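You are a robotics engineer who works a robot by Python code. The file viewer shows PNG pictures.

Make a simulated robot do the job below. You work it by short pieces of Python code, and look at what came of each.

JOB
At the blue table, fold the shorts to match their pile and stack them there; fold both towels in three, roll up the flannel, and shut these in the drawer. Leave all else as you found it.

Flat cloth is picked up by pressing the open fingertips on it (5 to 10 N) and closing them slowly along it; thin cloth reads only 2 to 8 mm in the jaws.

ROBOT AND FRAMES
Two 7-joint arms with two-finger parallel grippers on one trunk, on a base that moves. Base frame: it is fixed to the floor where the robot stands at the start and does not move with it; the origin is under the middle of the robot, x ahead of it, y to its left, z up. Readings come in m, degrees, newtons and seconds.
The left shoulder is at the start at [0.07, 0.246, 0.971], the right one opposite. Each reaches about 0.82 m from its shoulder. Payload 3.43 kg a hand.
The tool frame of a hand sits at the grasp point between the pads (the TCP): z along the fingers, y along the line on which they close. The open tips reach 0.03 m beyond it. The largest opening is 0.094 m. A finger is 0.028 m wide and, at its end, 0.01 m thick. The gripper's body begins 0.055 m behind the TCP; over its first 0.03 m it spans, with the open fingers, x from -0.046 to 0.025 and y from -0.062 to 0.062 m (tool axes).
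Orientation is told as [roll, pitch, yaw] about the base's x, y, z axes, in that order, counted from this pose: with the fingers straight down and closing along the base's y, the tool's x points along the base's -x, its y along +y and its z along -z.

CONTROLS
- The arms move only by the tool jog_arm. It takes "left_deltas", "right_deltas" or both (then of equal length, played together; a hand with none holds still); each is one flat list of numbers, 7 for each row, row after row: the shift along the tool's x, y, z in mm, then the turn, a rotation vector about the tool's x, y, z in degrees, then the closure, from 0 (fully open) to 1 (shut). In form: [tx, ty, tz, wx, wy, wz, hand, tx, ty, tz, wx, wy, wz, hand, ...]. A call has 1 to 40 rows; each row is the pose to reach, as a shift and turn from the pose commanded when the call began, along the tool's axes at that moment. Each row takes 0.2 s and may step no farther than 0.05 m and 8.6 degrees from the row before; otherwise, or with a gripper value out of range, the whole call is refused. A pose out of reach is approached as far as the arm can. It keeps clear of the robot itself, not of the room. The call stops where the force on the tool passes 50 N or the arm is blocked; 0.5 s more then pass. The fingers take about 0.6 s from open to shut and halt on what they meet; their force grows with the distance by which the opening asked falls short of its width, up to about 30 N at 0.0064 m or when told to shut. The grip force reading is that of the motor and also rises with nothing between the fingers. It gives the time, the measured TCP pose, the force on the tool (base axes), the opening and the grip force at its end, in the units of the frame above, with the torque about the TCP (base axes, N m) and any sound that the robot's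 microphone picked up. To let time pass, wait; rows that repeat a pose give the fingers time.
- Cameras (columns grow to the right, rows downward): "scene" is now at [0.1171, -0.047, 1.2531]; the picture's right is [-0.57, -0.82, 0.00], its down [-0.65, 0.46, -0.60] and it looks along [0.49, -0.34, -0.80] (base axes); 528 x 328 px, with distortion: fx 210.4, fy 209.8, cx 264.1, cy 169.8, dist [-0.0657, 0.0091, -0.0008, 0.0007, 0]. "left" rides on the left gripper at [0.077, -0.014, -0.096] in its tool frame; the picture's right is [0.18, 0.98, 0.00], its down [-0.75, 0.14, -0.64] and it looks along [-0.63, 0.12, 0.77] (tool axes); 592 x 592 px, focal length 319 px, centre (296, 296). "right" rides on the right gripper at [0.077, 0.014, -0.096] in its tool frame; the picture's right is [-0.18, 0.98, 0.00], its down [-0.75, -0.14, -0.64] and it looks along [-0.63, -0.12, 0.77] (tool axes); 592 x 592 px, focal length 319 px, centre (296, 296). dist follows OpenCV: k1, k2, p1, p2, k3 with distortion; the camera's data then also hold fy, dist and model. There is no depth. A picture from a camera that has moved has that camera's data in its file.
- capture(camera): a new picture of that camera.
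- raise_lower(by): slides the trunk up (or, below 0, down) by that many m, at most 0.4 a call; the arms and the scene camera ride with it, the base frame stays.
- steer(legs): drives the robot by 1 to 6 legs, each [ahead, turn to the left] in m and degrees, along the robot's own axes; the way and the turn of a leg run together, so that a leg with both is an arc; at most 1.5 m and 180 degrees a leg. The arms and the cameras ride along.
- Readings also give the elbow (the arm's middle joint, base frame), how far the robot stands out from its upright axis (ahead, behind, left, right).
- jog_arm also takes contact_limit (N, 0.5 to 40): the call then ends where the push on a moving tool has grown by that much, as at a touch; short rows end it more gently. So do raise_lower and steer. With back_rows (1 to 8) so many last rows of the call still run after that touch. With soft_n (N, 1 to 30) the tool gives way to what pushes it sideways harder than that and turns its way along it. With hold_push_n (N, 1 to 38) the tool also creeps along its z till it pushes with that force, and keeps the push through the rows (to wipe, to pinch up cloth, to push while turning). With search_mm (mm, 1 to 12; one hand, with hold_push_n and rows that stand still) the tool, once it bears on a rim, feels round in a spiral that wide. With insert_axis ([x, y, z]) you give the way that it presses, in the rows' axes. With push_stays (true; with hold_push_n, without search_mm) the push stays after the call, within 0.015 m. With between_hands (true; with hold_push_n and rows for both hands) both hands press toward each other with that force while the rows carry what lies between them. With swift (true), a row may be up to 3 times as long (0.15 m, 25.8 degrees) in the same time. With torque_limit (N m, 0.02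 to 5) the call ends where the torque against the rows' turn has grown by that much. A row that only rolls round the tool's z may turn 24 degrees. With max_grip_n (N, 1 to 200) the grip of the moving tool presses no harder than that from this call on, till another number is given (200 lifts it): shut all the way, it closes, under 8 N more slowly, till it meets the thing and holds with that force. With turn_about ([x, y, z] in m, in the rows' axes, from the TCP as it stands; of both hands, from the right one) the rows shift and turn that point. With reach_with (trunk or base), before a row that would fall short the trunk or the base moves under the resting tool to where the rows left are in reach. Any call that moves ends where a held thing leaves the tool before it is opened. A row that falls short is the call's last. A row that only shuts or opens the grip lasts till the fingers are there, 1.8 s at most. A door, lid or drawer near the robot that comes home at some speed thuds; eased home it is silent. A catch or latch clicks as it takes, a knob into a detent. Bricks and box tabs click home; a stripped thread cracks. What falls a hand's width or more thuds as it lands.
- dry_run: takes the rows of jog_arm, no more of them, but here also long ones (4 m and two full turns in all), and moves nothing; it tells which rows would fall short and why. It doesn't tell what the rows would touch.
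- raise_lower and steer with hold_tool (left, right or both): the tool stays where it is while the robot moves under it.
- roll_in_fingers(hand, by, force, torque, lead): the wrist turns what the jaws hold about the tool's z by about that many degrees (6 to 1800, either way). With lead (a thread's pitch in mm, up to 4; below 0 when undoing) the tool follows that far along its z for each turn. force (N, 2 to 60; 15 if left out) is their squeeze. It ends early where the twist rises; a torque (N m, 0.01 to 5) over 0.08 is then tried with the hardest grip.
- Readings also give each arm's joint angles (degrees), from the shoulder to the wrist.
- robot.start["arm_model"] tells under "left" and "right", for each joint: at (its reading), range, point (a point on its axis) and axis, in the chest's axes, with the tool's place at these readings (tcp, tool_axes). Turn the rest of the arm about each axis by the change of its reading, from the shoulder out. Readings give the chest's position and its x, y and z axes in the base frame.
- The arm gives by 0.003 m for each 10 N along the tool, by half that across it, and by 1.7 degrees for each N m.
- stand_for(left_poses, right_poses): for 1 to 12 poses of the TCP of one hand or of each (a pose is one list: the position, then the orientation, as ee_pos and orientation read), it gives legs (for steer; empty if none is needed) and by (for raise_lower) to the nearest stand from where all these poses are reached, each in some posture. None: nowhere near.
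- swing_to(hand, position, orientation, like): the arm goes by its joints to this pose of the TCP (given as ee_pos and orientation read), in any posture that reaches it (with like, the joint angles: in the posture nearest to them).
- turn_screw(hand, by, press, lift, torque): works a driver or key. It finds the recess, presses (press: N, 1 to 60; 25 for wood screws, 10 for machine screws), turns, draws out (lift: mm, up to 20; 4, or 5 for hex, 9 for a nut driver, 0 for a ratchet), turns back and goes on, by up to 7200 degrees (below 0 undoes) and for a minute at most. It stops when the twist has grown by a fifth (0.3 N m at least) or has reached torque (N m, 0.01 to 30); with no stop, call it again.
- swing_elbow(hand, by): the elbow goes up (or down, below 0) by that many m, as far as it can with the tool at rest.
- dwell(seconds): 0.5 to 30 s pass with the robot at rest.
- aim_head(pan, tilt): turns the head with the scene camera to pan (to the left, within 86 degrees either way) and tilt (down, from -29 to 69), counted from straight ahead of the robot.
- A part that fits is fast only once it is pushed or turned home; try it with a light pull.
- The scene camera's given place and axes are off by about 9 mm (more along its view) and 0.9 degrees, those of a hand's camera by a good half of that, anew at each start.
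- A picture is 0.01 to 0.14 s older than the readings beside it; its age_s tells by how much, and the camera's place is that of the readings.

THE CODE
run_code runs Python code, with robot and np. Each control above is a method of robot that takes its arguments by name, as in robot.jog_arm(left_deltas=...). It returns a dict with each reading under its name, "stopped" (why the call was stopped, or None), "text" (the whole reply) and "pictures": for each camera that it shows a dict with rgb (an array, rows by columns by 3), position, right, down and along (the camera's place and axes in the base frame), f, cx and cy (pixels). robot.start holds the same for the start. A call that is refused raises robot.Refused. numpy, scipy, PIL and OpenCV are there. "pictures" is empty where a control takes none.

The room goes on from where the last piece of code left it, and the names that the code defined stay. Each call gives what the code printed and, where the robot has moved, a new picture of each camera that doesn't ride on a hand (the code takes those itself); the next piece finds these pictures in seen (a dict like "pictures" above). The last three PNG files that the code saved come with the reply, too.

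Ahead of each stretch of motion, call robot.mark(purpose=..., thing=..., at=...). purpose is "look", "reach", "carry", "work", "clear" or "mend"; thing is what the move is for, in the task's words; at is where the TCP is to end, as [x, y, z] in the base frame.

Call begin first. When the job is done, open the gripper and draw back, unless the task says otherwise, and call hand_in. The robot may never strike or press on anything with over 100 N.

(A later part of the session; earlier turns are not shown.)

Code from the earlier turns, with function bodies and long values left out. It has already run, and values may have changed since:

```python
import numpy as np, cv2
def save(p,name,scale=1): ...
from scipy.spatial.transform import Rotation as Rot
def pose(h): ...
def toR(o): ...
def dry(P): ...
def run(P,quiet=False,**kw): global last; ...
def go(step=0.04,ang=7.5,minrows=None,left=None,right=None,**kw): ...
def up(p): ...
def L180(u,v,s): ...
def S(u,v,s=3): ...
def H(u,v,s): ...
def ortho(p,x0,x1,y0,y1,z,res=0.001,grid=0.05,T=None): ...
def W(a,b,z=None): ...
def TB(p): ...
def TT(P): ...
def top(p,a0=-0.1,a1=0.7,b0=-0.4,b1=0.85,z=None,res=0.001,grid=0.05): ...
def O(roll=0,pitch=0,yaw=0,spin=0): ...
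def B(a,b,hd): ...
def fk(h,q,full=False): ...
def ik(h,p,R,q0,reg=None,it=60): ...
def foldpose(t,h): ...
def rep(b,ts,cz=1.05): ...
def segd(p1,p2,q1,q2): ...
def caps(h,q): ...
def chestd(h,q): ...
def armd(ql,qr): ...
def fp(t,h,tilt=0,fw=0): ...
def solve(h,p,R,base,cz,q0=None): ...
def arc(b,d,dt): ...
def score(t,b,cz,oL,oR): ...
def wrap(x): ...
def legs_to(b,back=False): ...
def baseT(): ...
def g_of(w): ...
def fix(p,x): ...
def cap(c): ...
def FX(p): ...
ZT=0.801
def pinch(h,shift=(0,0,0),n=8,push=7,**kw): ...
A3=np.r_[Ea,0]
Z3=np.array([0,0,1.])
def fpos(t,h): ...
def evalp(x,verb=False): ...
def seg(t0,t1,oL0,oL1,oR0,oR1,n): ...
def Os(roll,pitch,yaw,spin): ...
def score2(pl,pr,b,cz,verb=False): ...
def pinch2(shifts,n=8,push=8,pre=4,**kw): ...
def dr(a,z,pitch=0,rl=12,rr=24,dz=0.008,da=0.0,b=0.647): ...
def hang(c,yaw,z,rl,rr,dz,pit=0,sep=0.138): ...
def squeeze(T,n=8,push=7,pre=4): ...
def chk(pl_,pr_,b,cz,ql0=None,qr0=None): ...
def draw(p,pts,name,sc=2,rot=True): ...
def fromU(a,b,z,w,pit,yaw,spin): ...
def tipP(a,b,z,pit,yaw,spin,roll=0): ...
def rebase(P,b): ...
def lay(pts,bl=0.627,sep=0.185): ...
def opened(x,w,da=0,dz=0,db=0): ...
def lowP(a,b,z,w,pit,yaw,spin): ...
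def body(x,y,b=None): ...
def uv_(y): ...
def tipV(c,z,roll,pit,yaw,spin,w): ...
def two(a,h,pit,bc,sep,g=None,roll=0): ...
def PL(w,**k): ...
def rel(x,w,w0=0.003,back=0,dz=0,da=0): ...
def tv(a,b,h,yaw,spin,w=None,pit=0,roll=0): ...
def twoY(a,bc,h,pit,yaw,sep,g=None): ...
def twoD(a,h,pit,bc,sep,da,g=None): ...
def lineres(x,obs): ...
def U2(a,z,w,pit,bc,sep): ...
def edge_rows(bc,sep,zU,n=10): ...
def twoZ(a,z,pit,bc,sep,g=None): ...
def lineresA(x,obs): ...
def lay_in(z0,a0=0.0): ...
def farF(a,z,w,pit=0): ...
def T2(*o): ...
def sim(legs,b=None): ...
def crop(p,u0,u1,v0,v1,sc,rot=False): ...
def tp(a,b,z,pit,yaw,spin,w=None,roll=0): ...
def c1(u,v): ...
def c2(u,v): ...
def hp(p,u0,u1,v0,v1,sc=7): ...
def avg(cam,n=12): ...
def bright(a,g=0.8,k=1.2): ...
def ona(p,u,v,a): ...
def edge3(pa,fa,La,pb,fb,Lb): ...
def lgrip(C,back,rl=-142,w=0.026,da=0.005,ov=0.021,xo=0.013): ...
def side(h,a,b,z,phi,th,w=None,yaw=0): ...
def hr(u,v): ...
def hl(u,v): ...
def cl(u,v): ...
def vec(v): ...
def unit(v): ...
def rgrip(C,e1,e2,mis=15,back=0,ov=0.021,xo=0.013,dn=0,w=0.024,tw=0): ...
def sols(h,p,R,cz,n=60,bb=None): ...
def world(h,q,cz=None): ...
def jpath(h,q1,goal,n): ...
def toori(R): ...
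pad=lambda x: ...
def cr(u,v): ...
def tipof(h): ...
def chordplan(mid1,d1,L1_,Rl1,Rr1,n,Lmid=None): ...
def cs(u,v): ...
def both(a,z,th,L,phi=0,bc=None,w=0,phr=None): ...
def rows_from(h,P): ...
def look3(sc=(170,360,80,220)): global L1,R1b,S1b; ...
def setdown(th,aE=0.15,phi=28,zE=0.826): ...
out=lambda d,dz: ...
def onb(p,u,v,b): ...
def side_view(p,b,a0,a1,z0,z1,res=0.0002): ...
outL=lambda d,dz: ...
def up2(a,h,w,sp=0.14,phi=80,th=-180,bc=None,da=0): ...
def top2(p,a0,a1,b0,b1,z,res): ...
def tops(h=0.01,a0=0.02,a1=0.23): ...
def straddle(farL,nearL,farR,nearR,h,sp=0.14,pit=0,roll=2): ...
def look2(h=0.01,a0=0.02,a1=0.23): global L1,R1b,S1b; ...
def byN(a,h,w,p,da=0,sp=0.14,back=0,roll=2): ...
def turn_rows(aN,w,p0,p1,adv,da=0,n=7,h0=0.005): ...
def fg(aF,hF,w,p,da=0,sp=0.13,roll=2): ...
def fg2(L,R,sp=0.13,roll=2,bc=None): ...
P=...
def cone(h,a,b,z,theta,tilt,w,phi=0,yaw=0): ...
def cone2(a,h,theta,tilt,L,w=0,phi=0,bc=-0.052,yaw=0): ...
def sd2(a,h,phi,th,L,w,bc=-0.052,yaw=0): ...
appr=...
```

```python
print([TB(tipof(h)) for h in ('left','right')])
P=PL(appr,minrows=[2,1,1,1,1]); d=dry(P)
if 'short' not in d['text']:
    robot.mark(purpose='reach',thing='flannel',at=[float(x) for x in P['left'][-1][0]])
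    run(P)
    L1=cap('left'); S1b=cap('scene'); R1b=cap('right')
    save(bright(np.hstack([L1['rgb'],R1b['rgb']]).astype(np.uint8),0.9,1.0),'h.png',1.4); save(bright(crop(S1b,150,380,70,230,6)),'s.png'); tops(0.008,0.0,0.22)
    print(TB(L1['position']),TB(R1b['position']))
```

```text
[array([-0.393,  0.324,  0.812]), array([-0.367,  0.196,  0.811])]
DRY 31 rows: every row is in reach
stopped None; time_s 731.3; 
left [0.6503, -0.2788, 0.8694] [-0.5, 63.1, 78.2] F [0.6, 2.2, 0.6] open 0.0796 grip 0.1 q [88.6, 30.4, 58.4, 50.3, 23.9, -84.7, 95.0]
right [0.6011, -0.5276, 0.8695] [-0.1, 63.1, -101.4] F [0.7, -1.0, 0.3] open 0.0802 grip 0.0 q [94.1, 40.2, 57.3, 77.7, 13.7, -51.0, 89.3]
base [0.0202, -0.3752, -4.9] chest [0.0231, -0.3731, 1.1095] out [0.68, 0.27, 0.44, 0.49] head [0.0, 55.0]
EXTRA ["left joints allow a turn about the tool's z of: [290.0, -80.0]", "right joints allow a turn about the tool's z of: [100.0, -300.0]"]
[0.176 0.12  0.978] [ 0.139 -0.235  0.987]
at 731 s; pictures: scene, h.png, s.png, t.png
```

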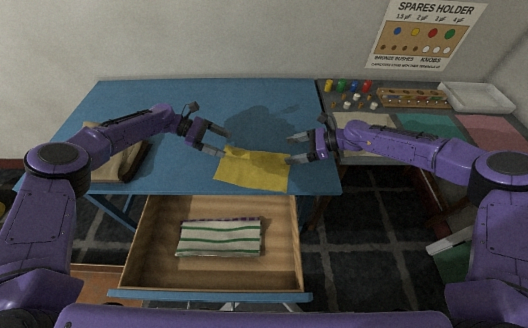

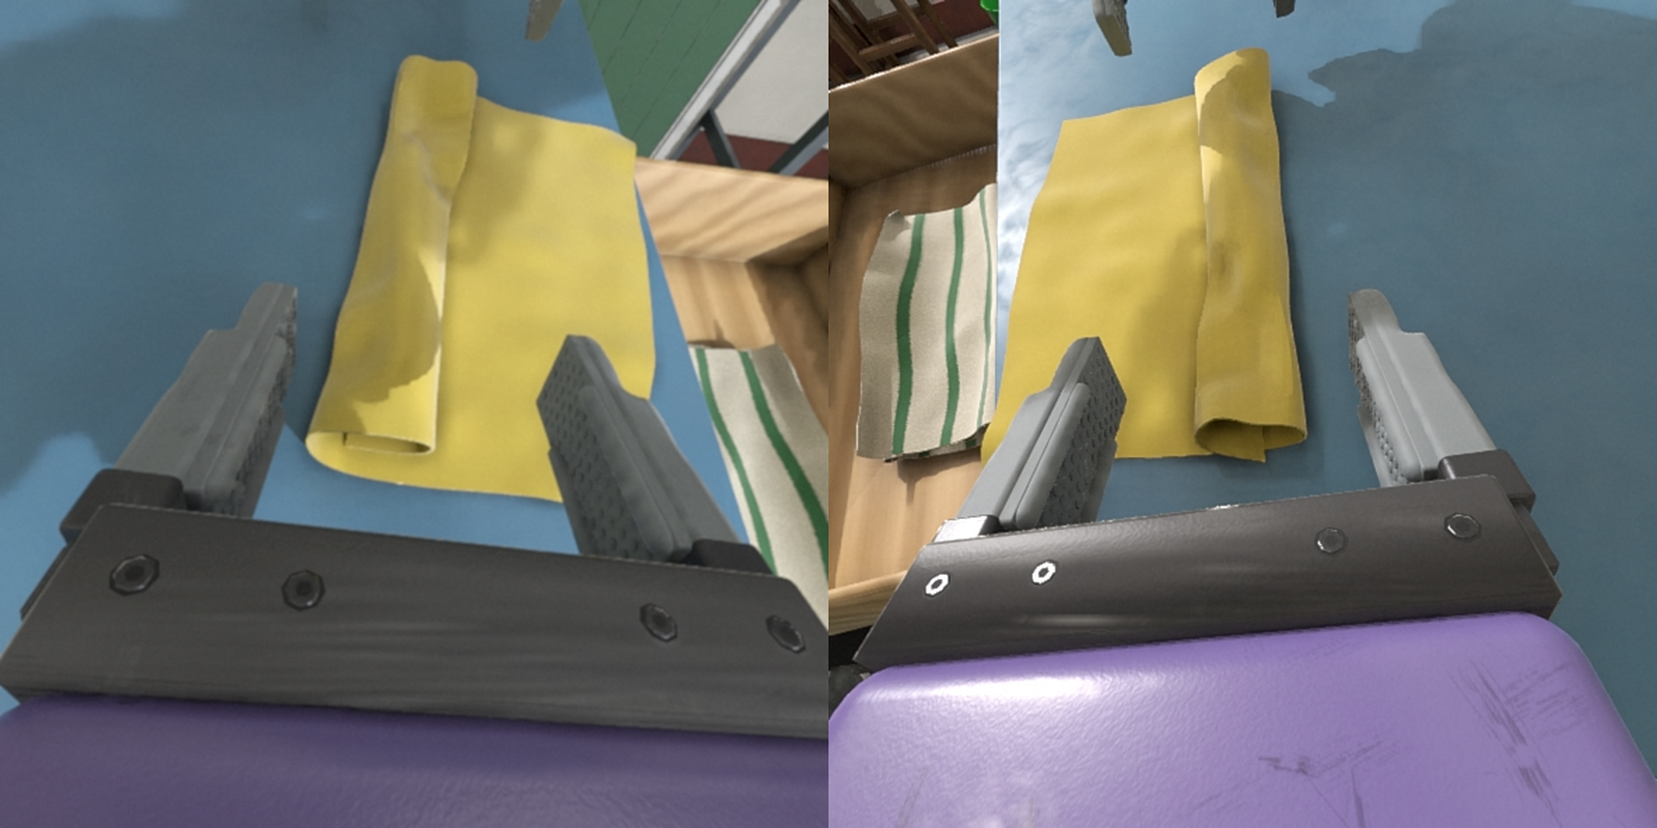

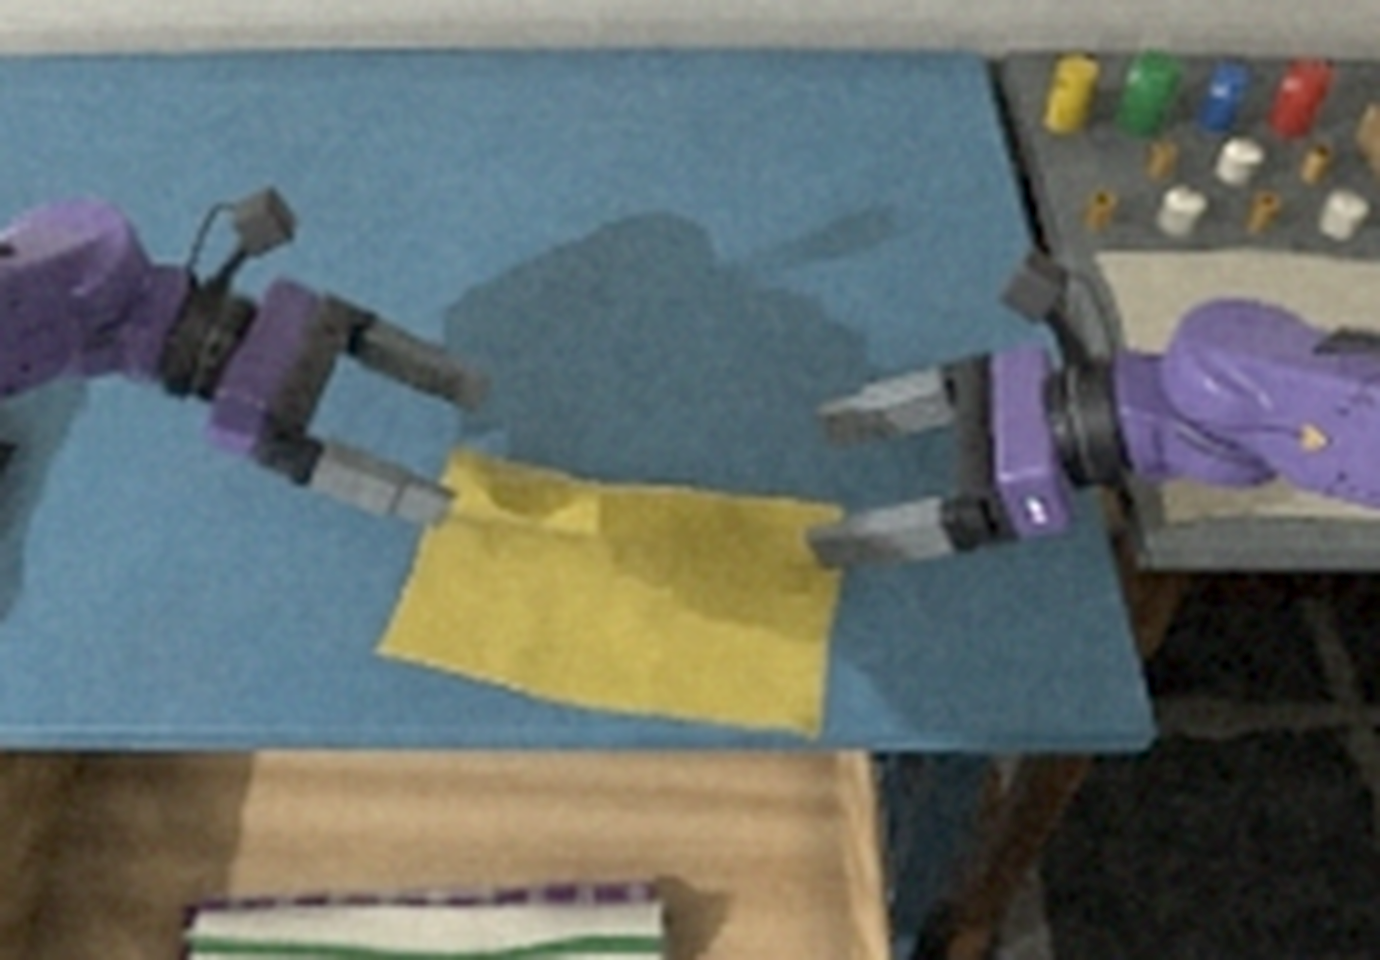

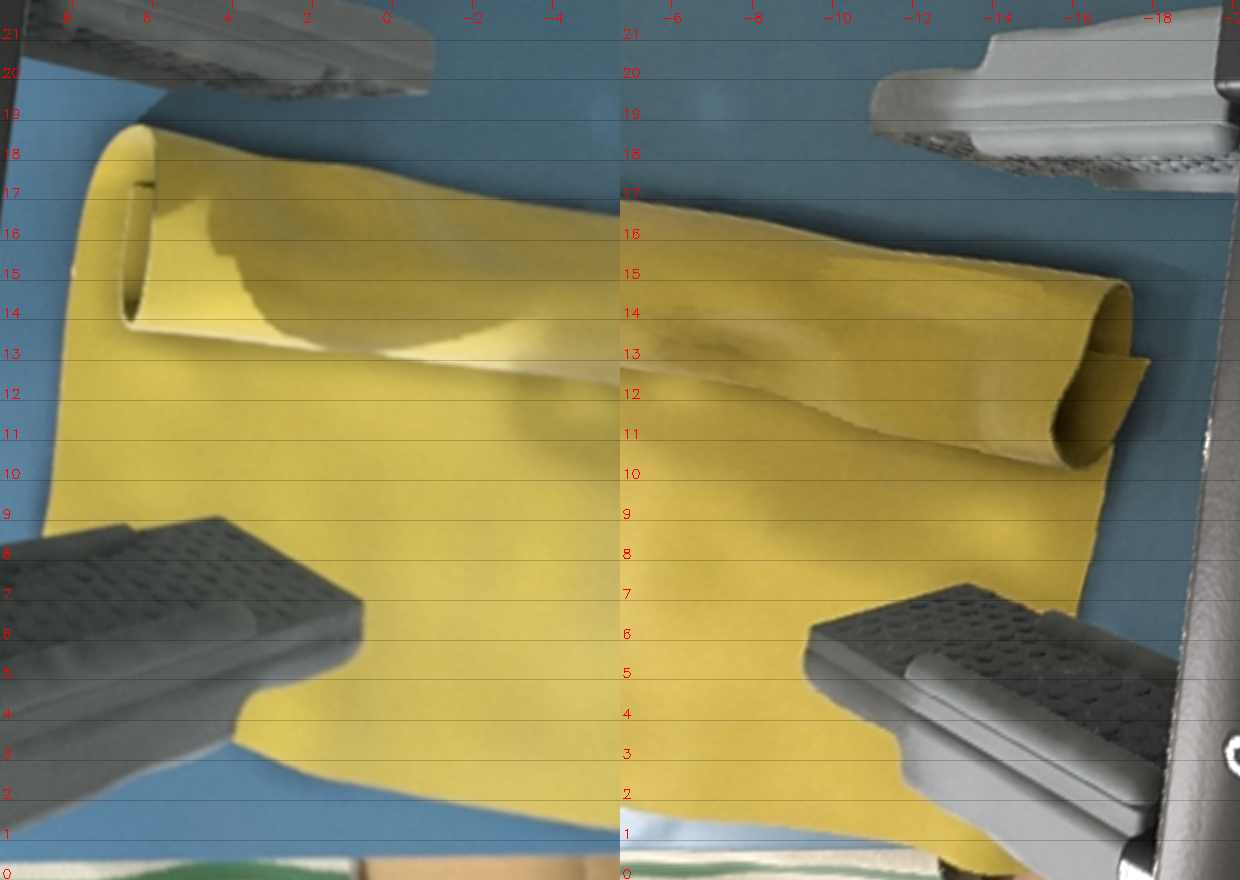

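```python
YW=-8.5; LL=0.169
def e2(a,h,w): return sd2(a,h,27,0,LL,w,bc=-0.05,yaw=YW)
P=PL([e2(0.1435,0.034,0.074),e2(0.1435,0.0157,0.072),e2(0.146,0.0155,0.052),e2(0.156,0.0155,0.020)],minrows=[2,3,3,7]); d=dry(P)
def look4(h=0.01,a0=0.0,a1=0.22):
    global L1,S1b,R1b
    L1=cap('left'); S1b=cap('scene'); R1b=cap('right')
    save(bright(np.hstack([crop(L1,130,460,20,400,2,False),crop(R1b,130,460,20,400,2,False)]),0.85,1.0),'h.png',1.2); save(bright(crop(S1b,170,360,90,220,7)),'s.png'); tops(h,a0,a1)
if 'short' not in d['text']:
    robot.mark(purpose='reach',thing='flannel',at=[float(x) for x in P['left'][-1][0]])
    run(P); look4()
```

```text
DRY 15 rows: every row is in reach
stopped None; time_s 736.2; 
left [0.6664, -0.2937, 0.8308] [0.4, 63.2, 77.3] F [0.2, 1.6, 0.7] open 0.019 grip 0.5 q [78.3, 17.0, 61.1, 25.1, 29.8, -98.3, 98.1]
right [0.6165, -0.5104, 0.8306] [0.4, 63.2, -102.2] F [1.0, -1.2, 0.6] open 0.018 grip 0.2 q [87.7, 34.6, 59.0, 70.3, 15.9, -49.5, 85.2]
base [0.0202, -0.3752, -4.9] chest [0.0232, -0.3732, 1.1095] out [0.71, 0.27, 0.38, 0.47] head [0.0, 55.0]
EXTRA ["left joints allow a turn about the tool's z of: [280.0, -70.0]", "right joints allow a turn about the tool's z of: [100.0, -300.0]"]
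at 736 s; pictures: scene, h.png, s.png, t.png
```

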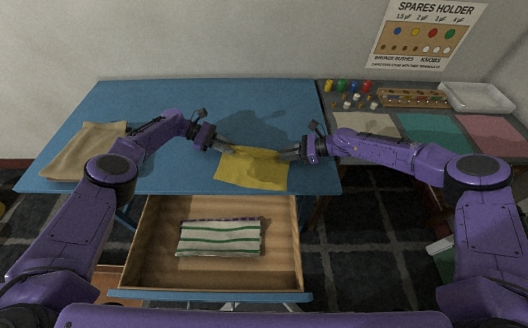

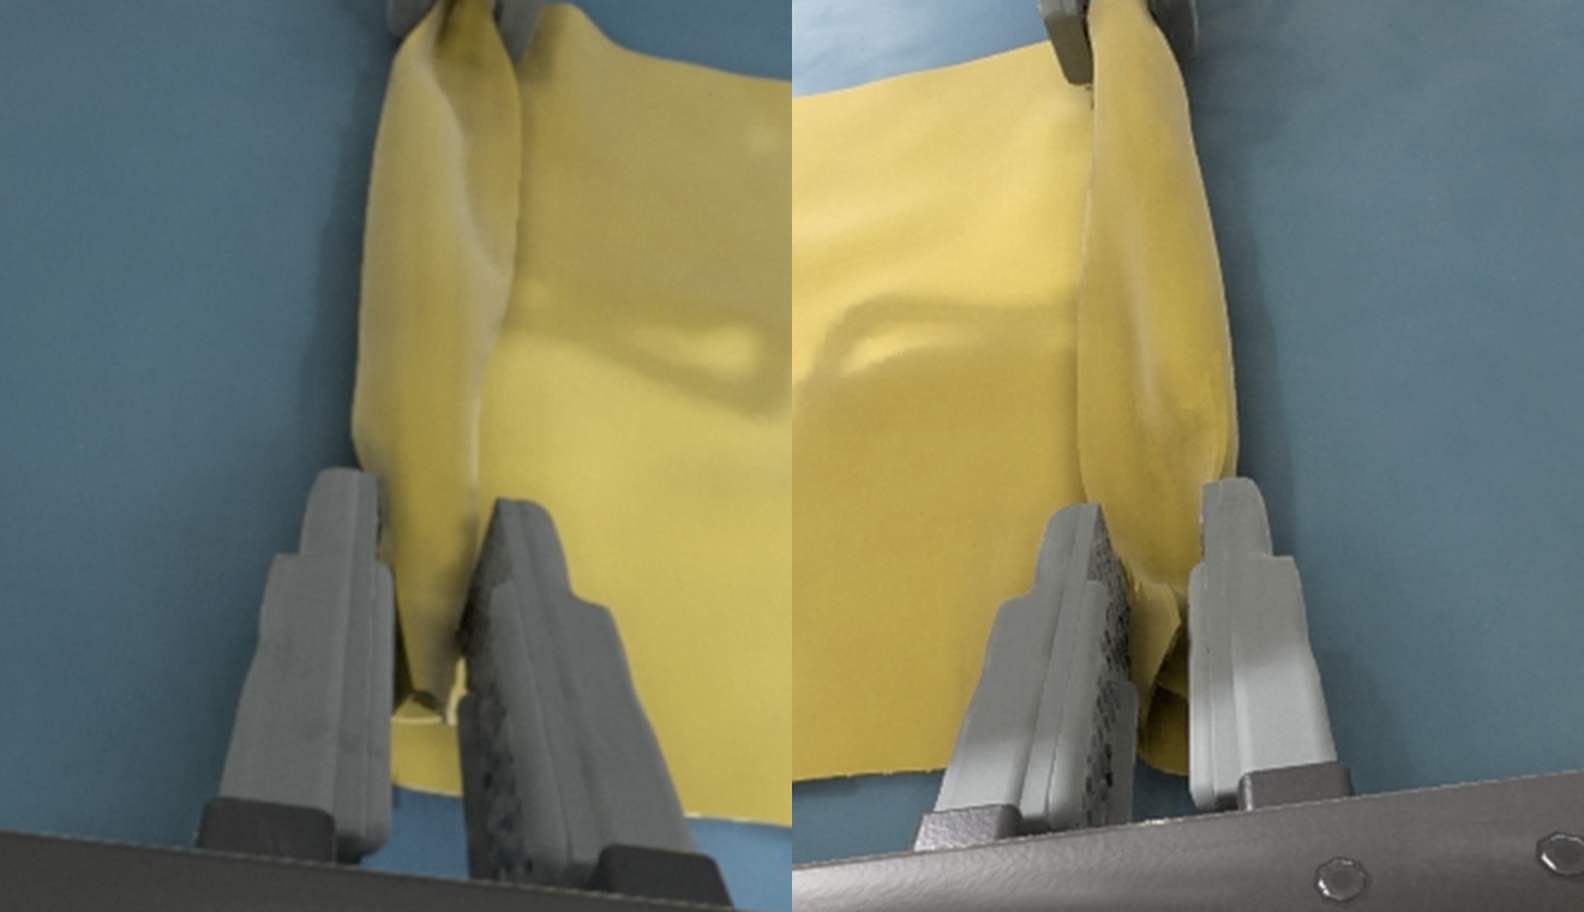

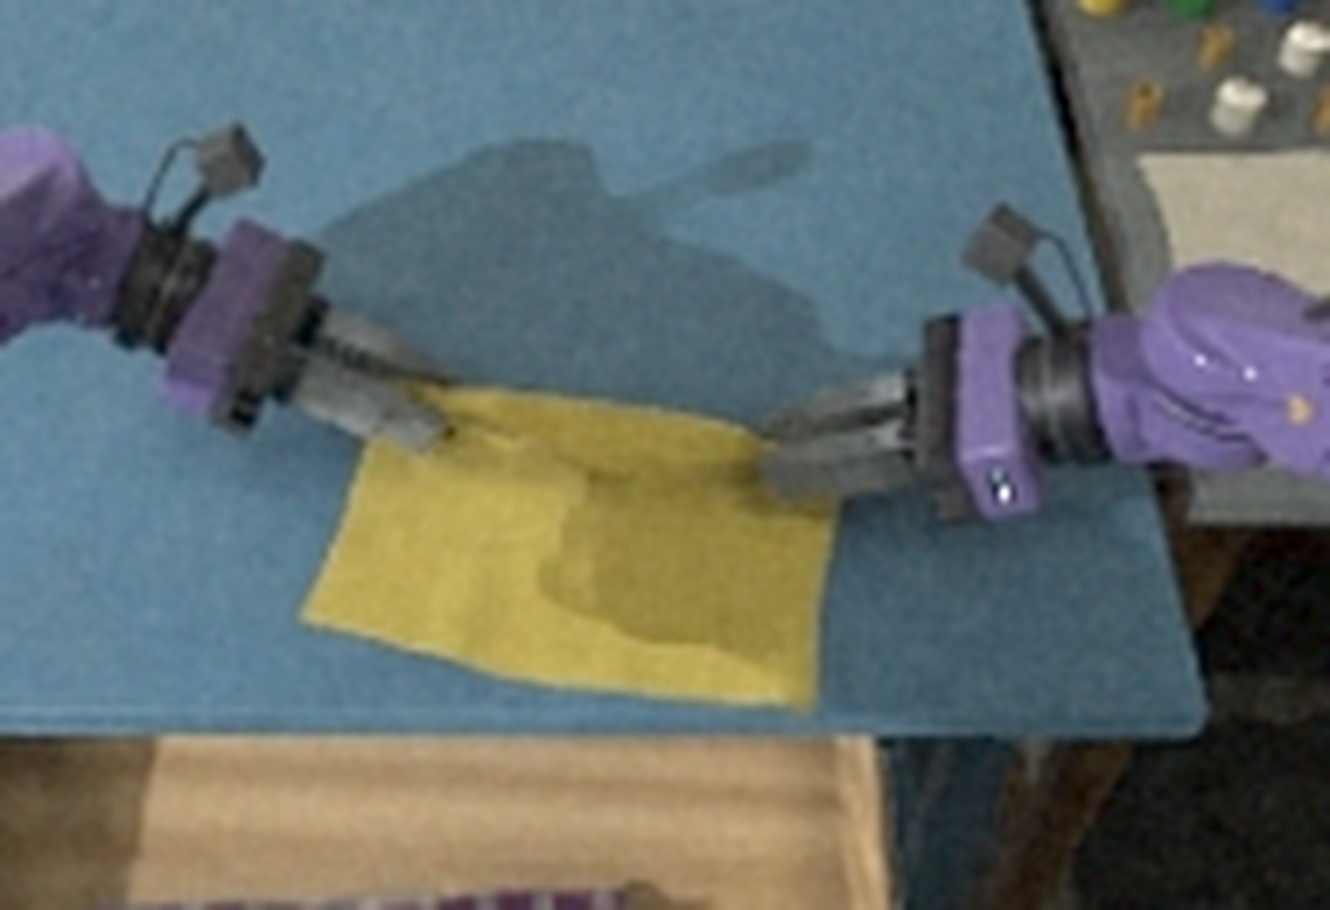

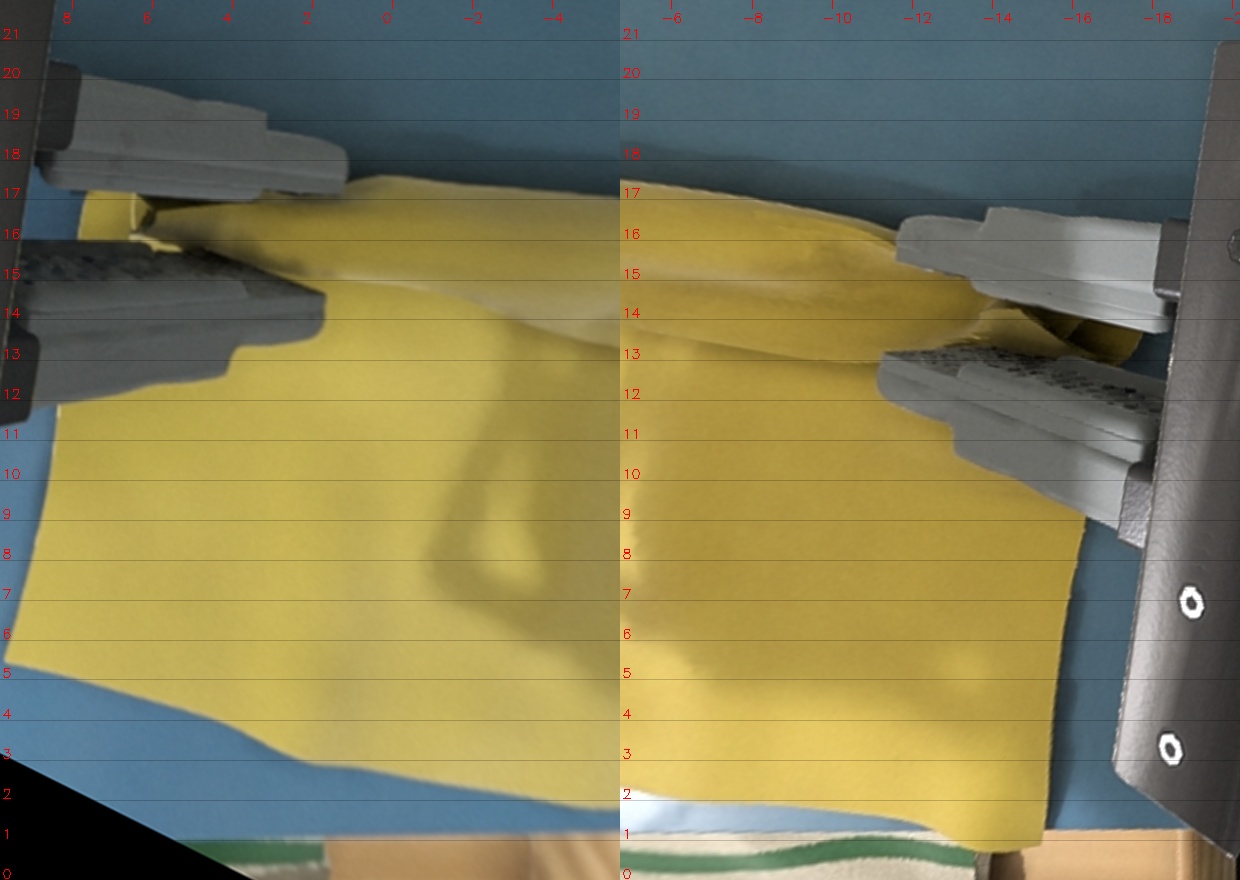

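```python
def clear_h(ps):
    p,R=ps[0],ps[1]; pts=[(x,y,z) for x in (-0.046,0.025) for y in (-0.066,0.066) for z in (-0.055,-0.11)]+[(0.077+i,j,-0.096+k) for i in (-.02,.02) for j in (-.034,.034) for k in (-.02,.02)]
    return round(min((p+R@np.array(q))[2] for q in pts)-ZT,4)
def c2(a,h,t,tl,phi=0,yaw=0,w=0,L=None): return cone2(a,h,t,tl,LL if L is None else L,w,phi,bc=-0.05,yaw=yaw)
shut=[e2(0.159,0.0157,0)]
wind=[c2(0.150,0.05,-8,27,yaw=-8),c2(0.125,0.13,-40,26,yaw=-5),c2(0.10,0.22,-90,24,yaw=-2),c2(0.085,0.26,-135,23),c2(0.075,0.26,-180,22),c2(0.07,0.23,-225,22),c2(0.065,0.17,-262,22,phi=4),c2(0.06,0.11,-285,22,phi=12),c2(0.055,0.075,-300,22,phi=19)]
down=[c2(0.065,0.05,-300,22,phi=21),c2(0.095,0.028,-300,22,phi=22)]
P=PL(shut+wind+down); print('clearances',[(clear_h(l),clear_h(r)) for l,r in shut+wind+down]); d=dry(P)
if 'short' not in d['text']:
    P=PL(shut,minrows=5); P={h:P[h]+[P[h][-1]]*2 for h in P}; r=run(P,quiet=True)
    print(r['stopped'],[(r[h+'_opening'],r[h+'_grasp_force']) for h in ('left','right')])
    if not r['stopped'] and min(r['left_opening'],r['right_opening'])>0.001:
        P=PL(wind,step=0.025,ang=7.0)
        robot.mark(purpose='work',thing='flannel',at=[float(x) for x in P['left'][-1][0]])
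        run(P)
    L1=cap('left'); S1b=cap('scene'); R1b=cap('right')
    save(bright(np.hstack([L1['rgb'],R1b['rgb']]).astype(np.uint8),0.9,1.0),'h.png',1.4); save(bright(crop(S1b,170,360,90,220,7)),'s.png')
```

```text
clearances [(np.float64(0.0133), np.float64(0.0133)), (np.float64(0.0384), np.float64(0.0384)), (np.float64(0.0844), np.float64(0.0844)), (np.float64(0.154), np.float64(0.154)), (np.float64(0.1325), np.float64(0.1325)), (np.float64(0.1154), np.float64(0.1154)), (np.float64(0.1037), np.float64(0.1037)), (np.float64(0.102), np.float64(0.102)), (np.float64(0.0649), np.float64(0.0649)), (np.float64(0.0471), np.float64(0.0471)), (np.float64(0.026), np.float64(0.026)), (np.float64(0.006), np.float64(0.006))]
DRY 49 rows: every row is in reach
None [(0.0078, 21.8), (0.0082, 21.7)]
stopped None; time_s 749.5; 
left [0.5585, -0.2858, 0.8907] [59.6, 18.0, 143.3] F [0.6, 0.2, 0.2] open 0.0068 grip 18.3 q [55.0, 39.5, 124.2, 74.2, -23.8, -105.0, -163.7]
right [0.5432, -0.5038, 0.8903] [-59.3, 18.5, -152.0] F [1.4, 0.6, -0.2] open 0.0044 grip 10.1 q [56.8, 34.3, 121.7, 73.1, -27.2, -100.8, -164.0]
base [0.0202, -0.3752, -4.9] chest [0.0233, -0.3731, 1.1092] out [0.66, 0.27, 0.49, 0.47] head [0.0, 55.0]
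EXTRA ["left joints allow a turn about the tool's z of: [20.0, -360.0]", "right joints allow a turn about the tool's z of: [360.0, -20.0]"]
at 750 s; pictures: scene, h.png, s.png
```

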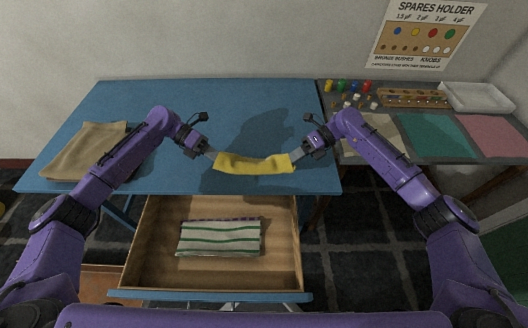

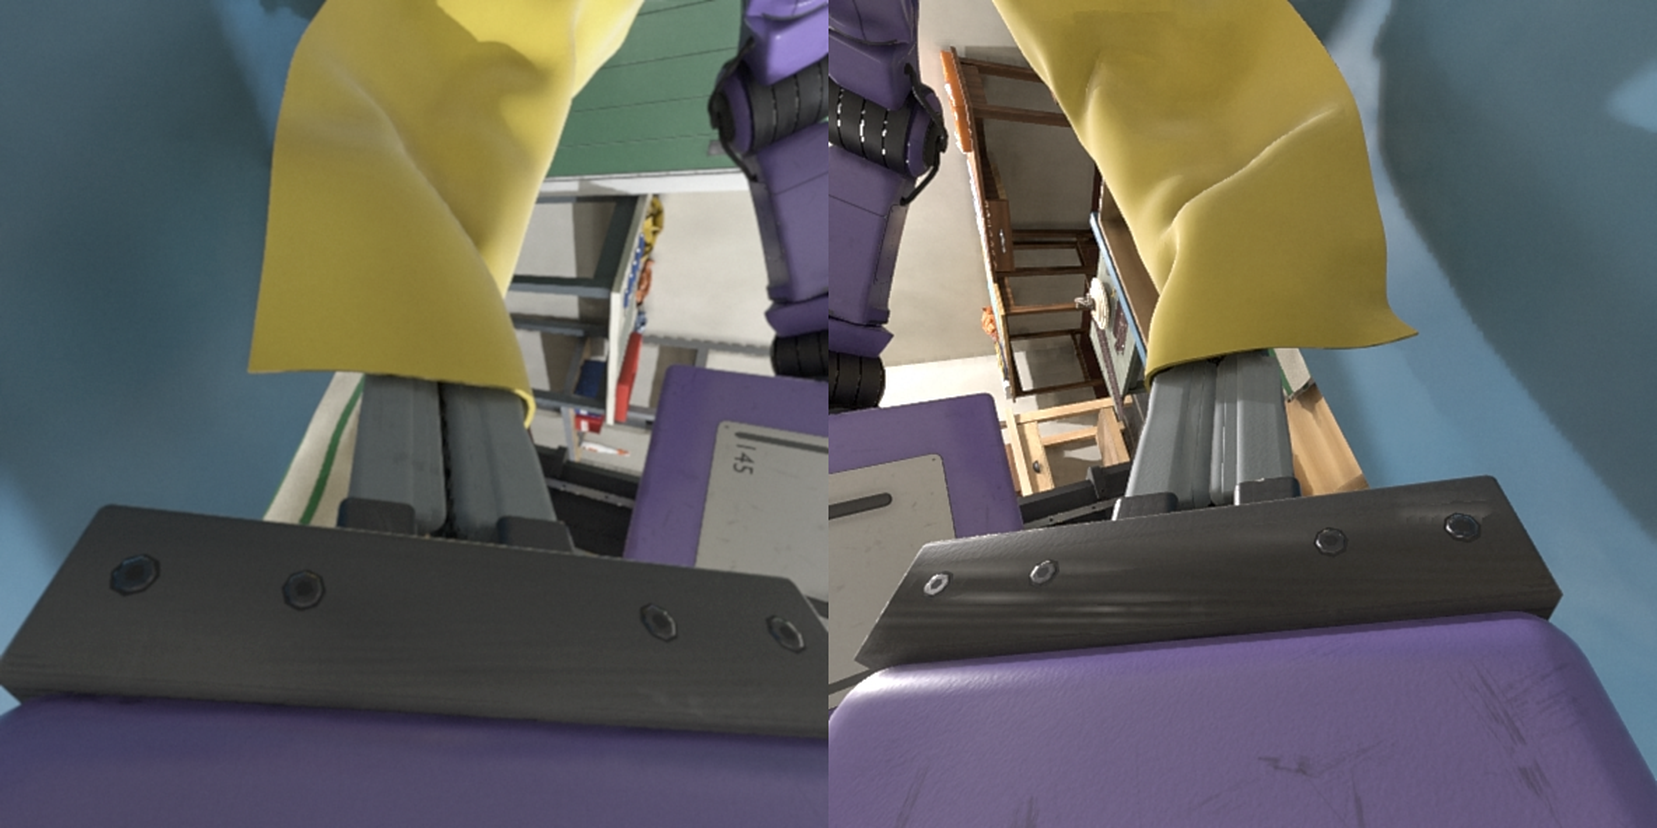

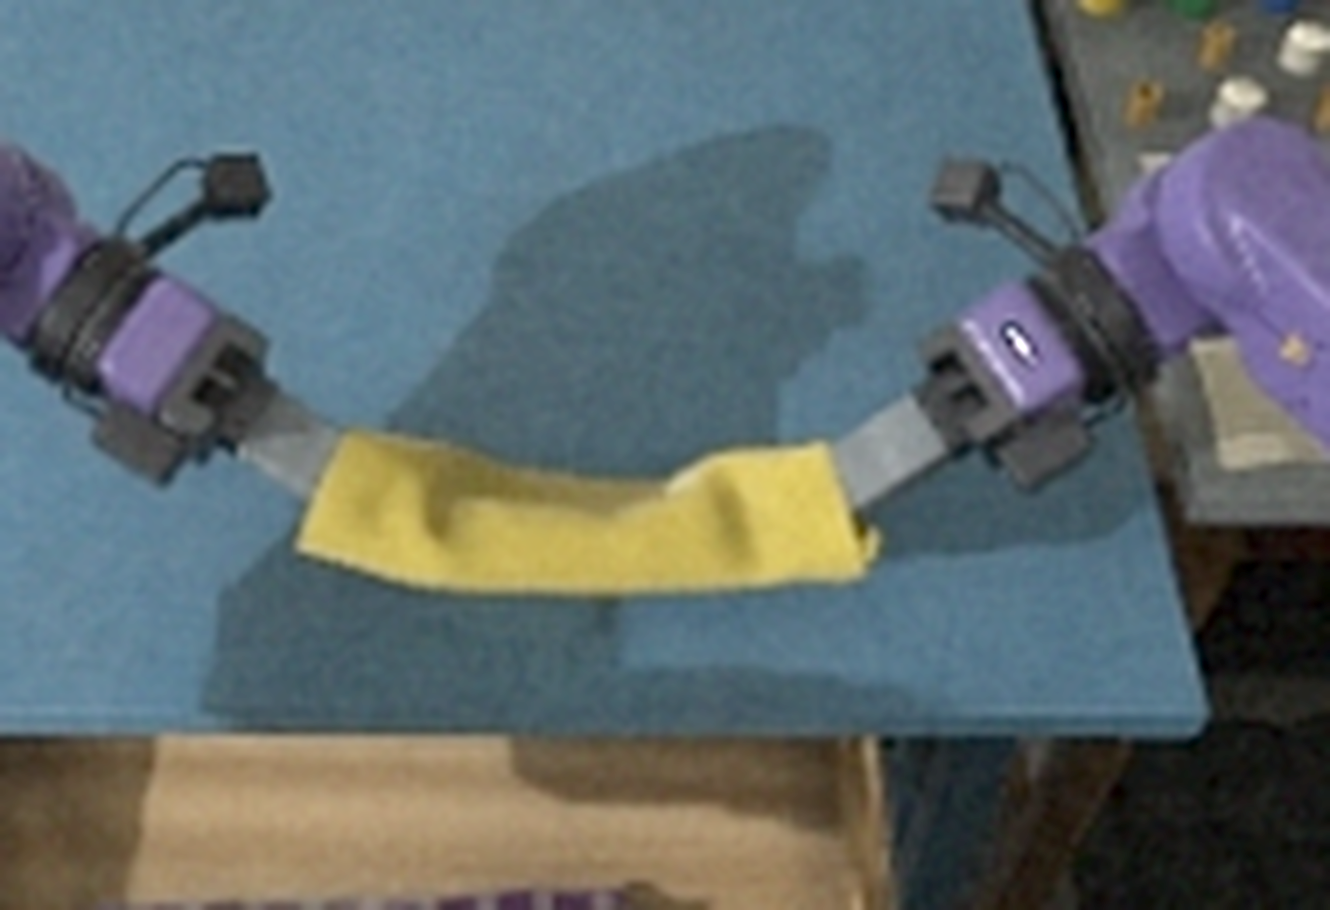

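```python
print(onb(L1,178,266,0.078)-[0,0,ZT],onb(R1b,421,239,-0.178)-[0,0,ZT])
down=[c2(0.068,0.054,-302,22,phi=20,L=0.171),c2(0.088,0.034,-304,22,phi=21,L=0.172),c2(0.102,0.0275,-304,22,phi=21,L=0.172)]
print([(clear_h(l),clear_h(r)) for l,r in down])
P=PL(down,step=0.008); d=dry(P)
if 'short' not in d['text']:
    robot.mark(purpose='carry',thing='flannel',at=[float(x) for x in P['left'][-1][0]])
    run(P)
    L1=cap('left'); S1b=cap('scene'); R1b=cap('right')
    save(bright(np.hstack([L1['rgb'],R1b['rgb']]).astype(np.uint8),0.9,1.0),'h.png',1.4); save(bright(crop(S1b,170,360,90,220,7)),'s.png')
```

```text
[0.106 0.078 0.076] [ 0.122 -0.178  0.076]
[(np.float64(0.0289), np.float64(0.0289)), (np.float64(0.0117), np.float64(0.0117)), (np.float64(0.0052), np.float64(0.0052))]
DRY 10 rows: every row is in reach
stopped None; time_s 752.0; 
left [0.605, -0.289, 0.8444] [55.9, 20.5, 140.9] F [0.1, -0.3, 0.2] open 0.0068 grip 18.1 q [57.1, 27.6, 126.4, 53.3, -29.7, -111.8, -172.3]
right [0.588, -0.5074, 0.8435] [-56.1, 20.5, -149.8] F [1.6, 0.3, -0.2] open 0.0044 grip 10.0 q [58.2, 22.3, 124.8, 51.6, -32.4, -108.1, -172.5]
base [0.0202, -0.3752, -4.9] chest [0.0237, -0.3732, 1.1089] out [0.7, 0.27, 0.44, 0.41] head [0.0, 55.0]
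EXTRA ["left joints allow a turn about the tool's z of: [0.0, -360.0]", "right joints allow a turn about the tool's z of: [360.0, 0.0]"]
at 752 s; pictures: scene, h.png, s.png
```

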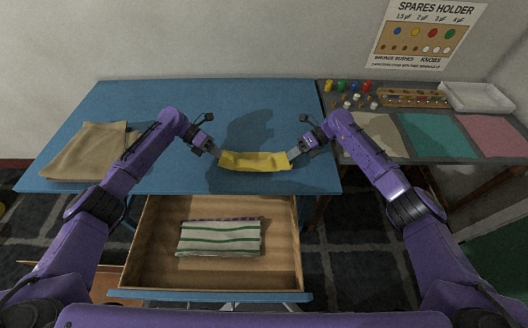

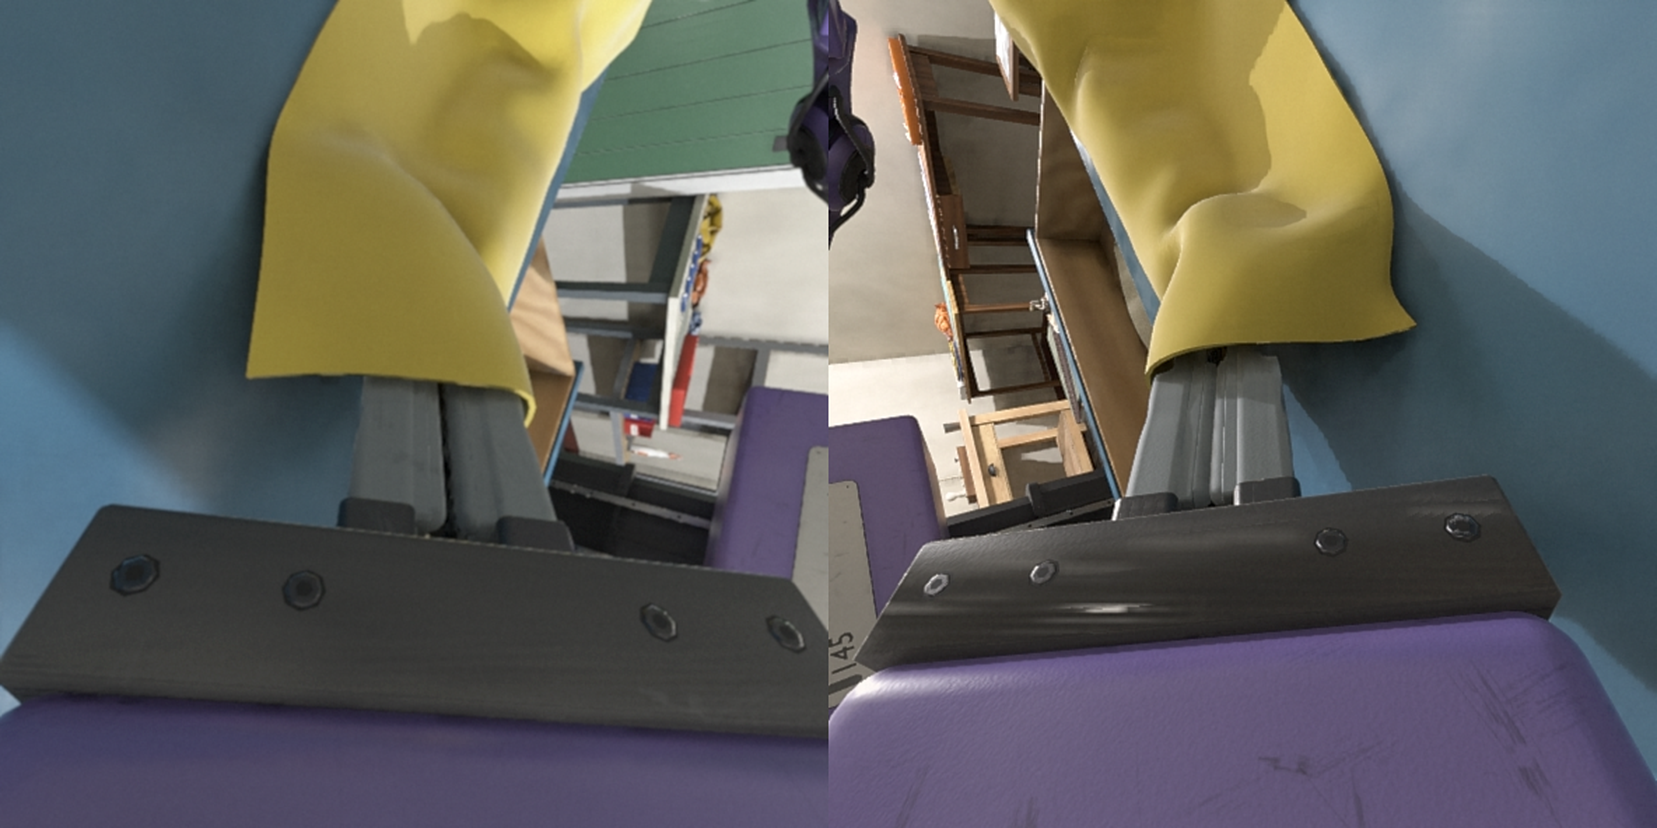

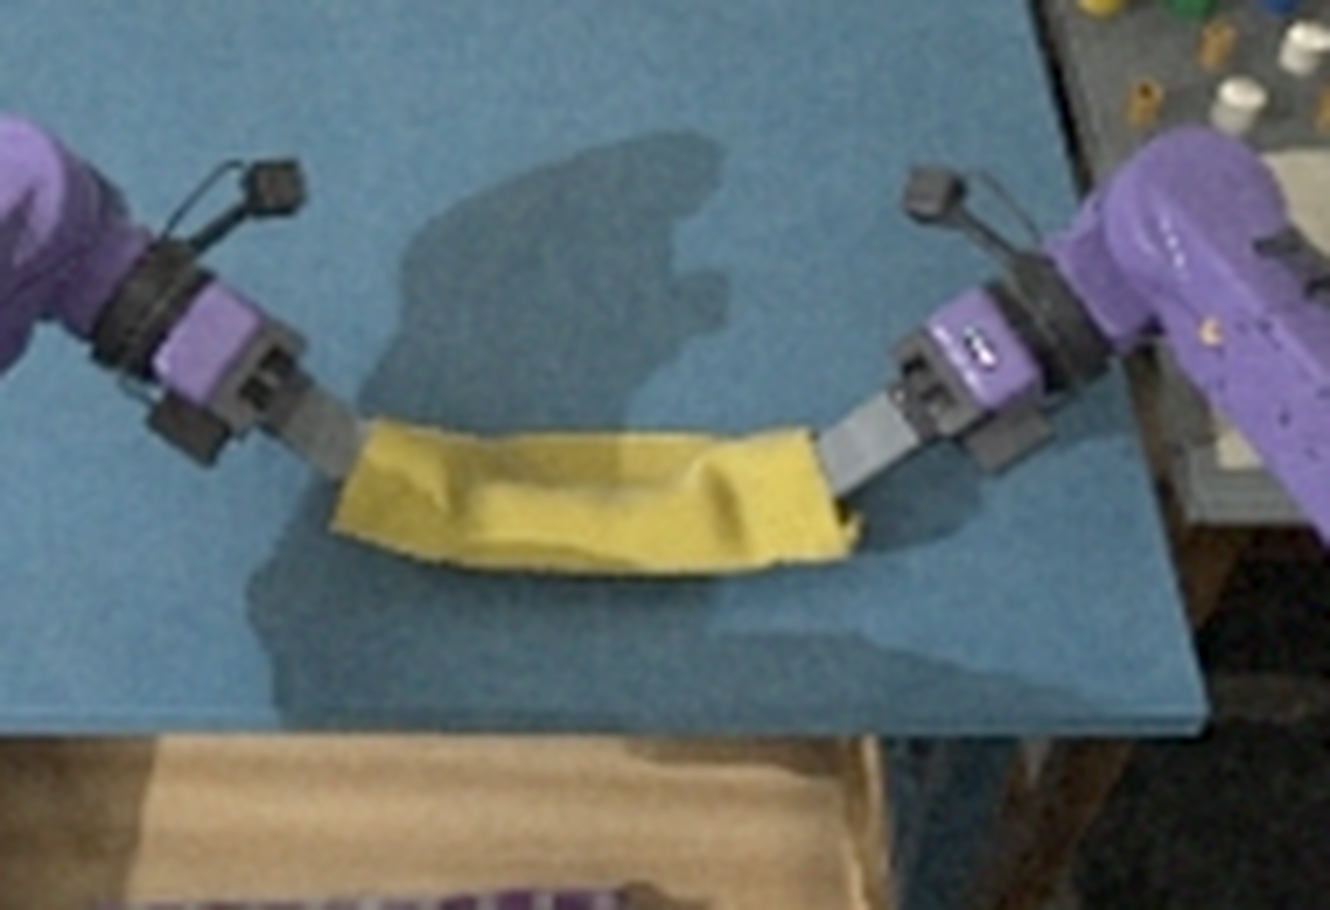

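```python
LL=0.172
back=[c2(0.06,0.036,-294,20,phi=23),c2(0.0,0.038,-270,16,phi=28),c2(-0.055,0.030,-248,12,phi=32)]
fwd=[c2(0.02,0.029,-249,12,phi=33.5),c2(0.07,0.028,-256,12,phi=33)]
print([(clear_h(l),clear_h(r)) for l,r in back+fwd])
d=dry(PL(back+fwd,step=0.02))
if 'short' not in d['text']:
    P=PL(back,step=0.018,ang=6)
    robot.mark(purpose='mend',thing='flannel',at=[float(x) for x in P['left'][-1][0]])
    run(P)
    L1=cap('left'); S1b=cap('scene'); R1b=cap('right')
    save(bright(np.hstack([L1['rgb'],R1b['rgb']]).astype(np.uint8),0.9,1.0),'h.png',1.4); save(bright(crop(S1b,170,360,120,250,7)),'s.png')
```

```text
[(np.float64(0.0126), np.float64(0.0126)), (np.float64(0.0148), np.float64(0.0148)), (np.float64(0.006), np.float64(0.006)), (np.float64(0.0081), np.float64(0.0081)), (np.float64(0.0082), np.float64(0.0082))]
DRY 18 rows: every row is in reach
stopped None; time_s 755.1; 
left [0.4451, -0.2746, 0.844] [60.2, -24.7, 177.1] F [0.7, 0.8, 0.4] open 0.0068 grip 17.6 q [36.8, 62.2, 122.7, 107.1, -32.4, -71.5, -127.1]
right [0.4285, -0.4986, 0.845] [-60.0, -24.9, 174.7] F [1.9, 0.6, -1.3] open 0.0044 grip 10.2 q [40.4, 55.8, 119.5, 106.5, -37.5, -69.5, -122.7]
base [0.0202, -0.3752, -4.9] chest [0.0232, -0.3731, 1.1092] out [0.53, 0.27, 0.57, 0.55] head [0.0, 55.0]
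EXTRA ["left joints allow a turn about the tool's z of: [50.0, -360.0]", "right joints allow a turn about the tool's z of: [360.0, -60.0]"]
at 756 s; pictures: scene, h.png, s.png
```

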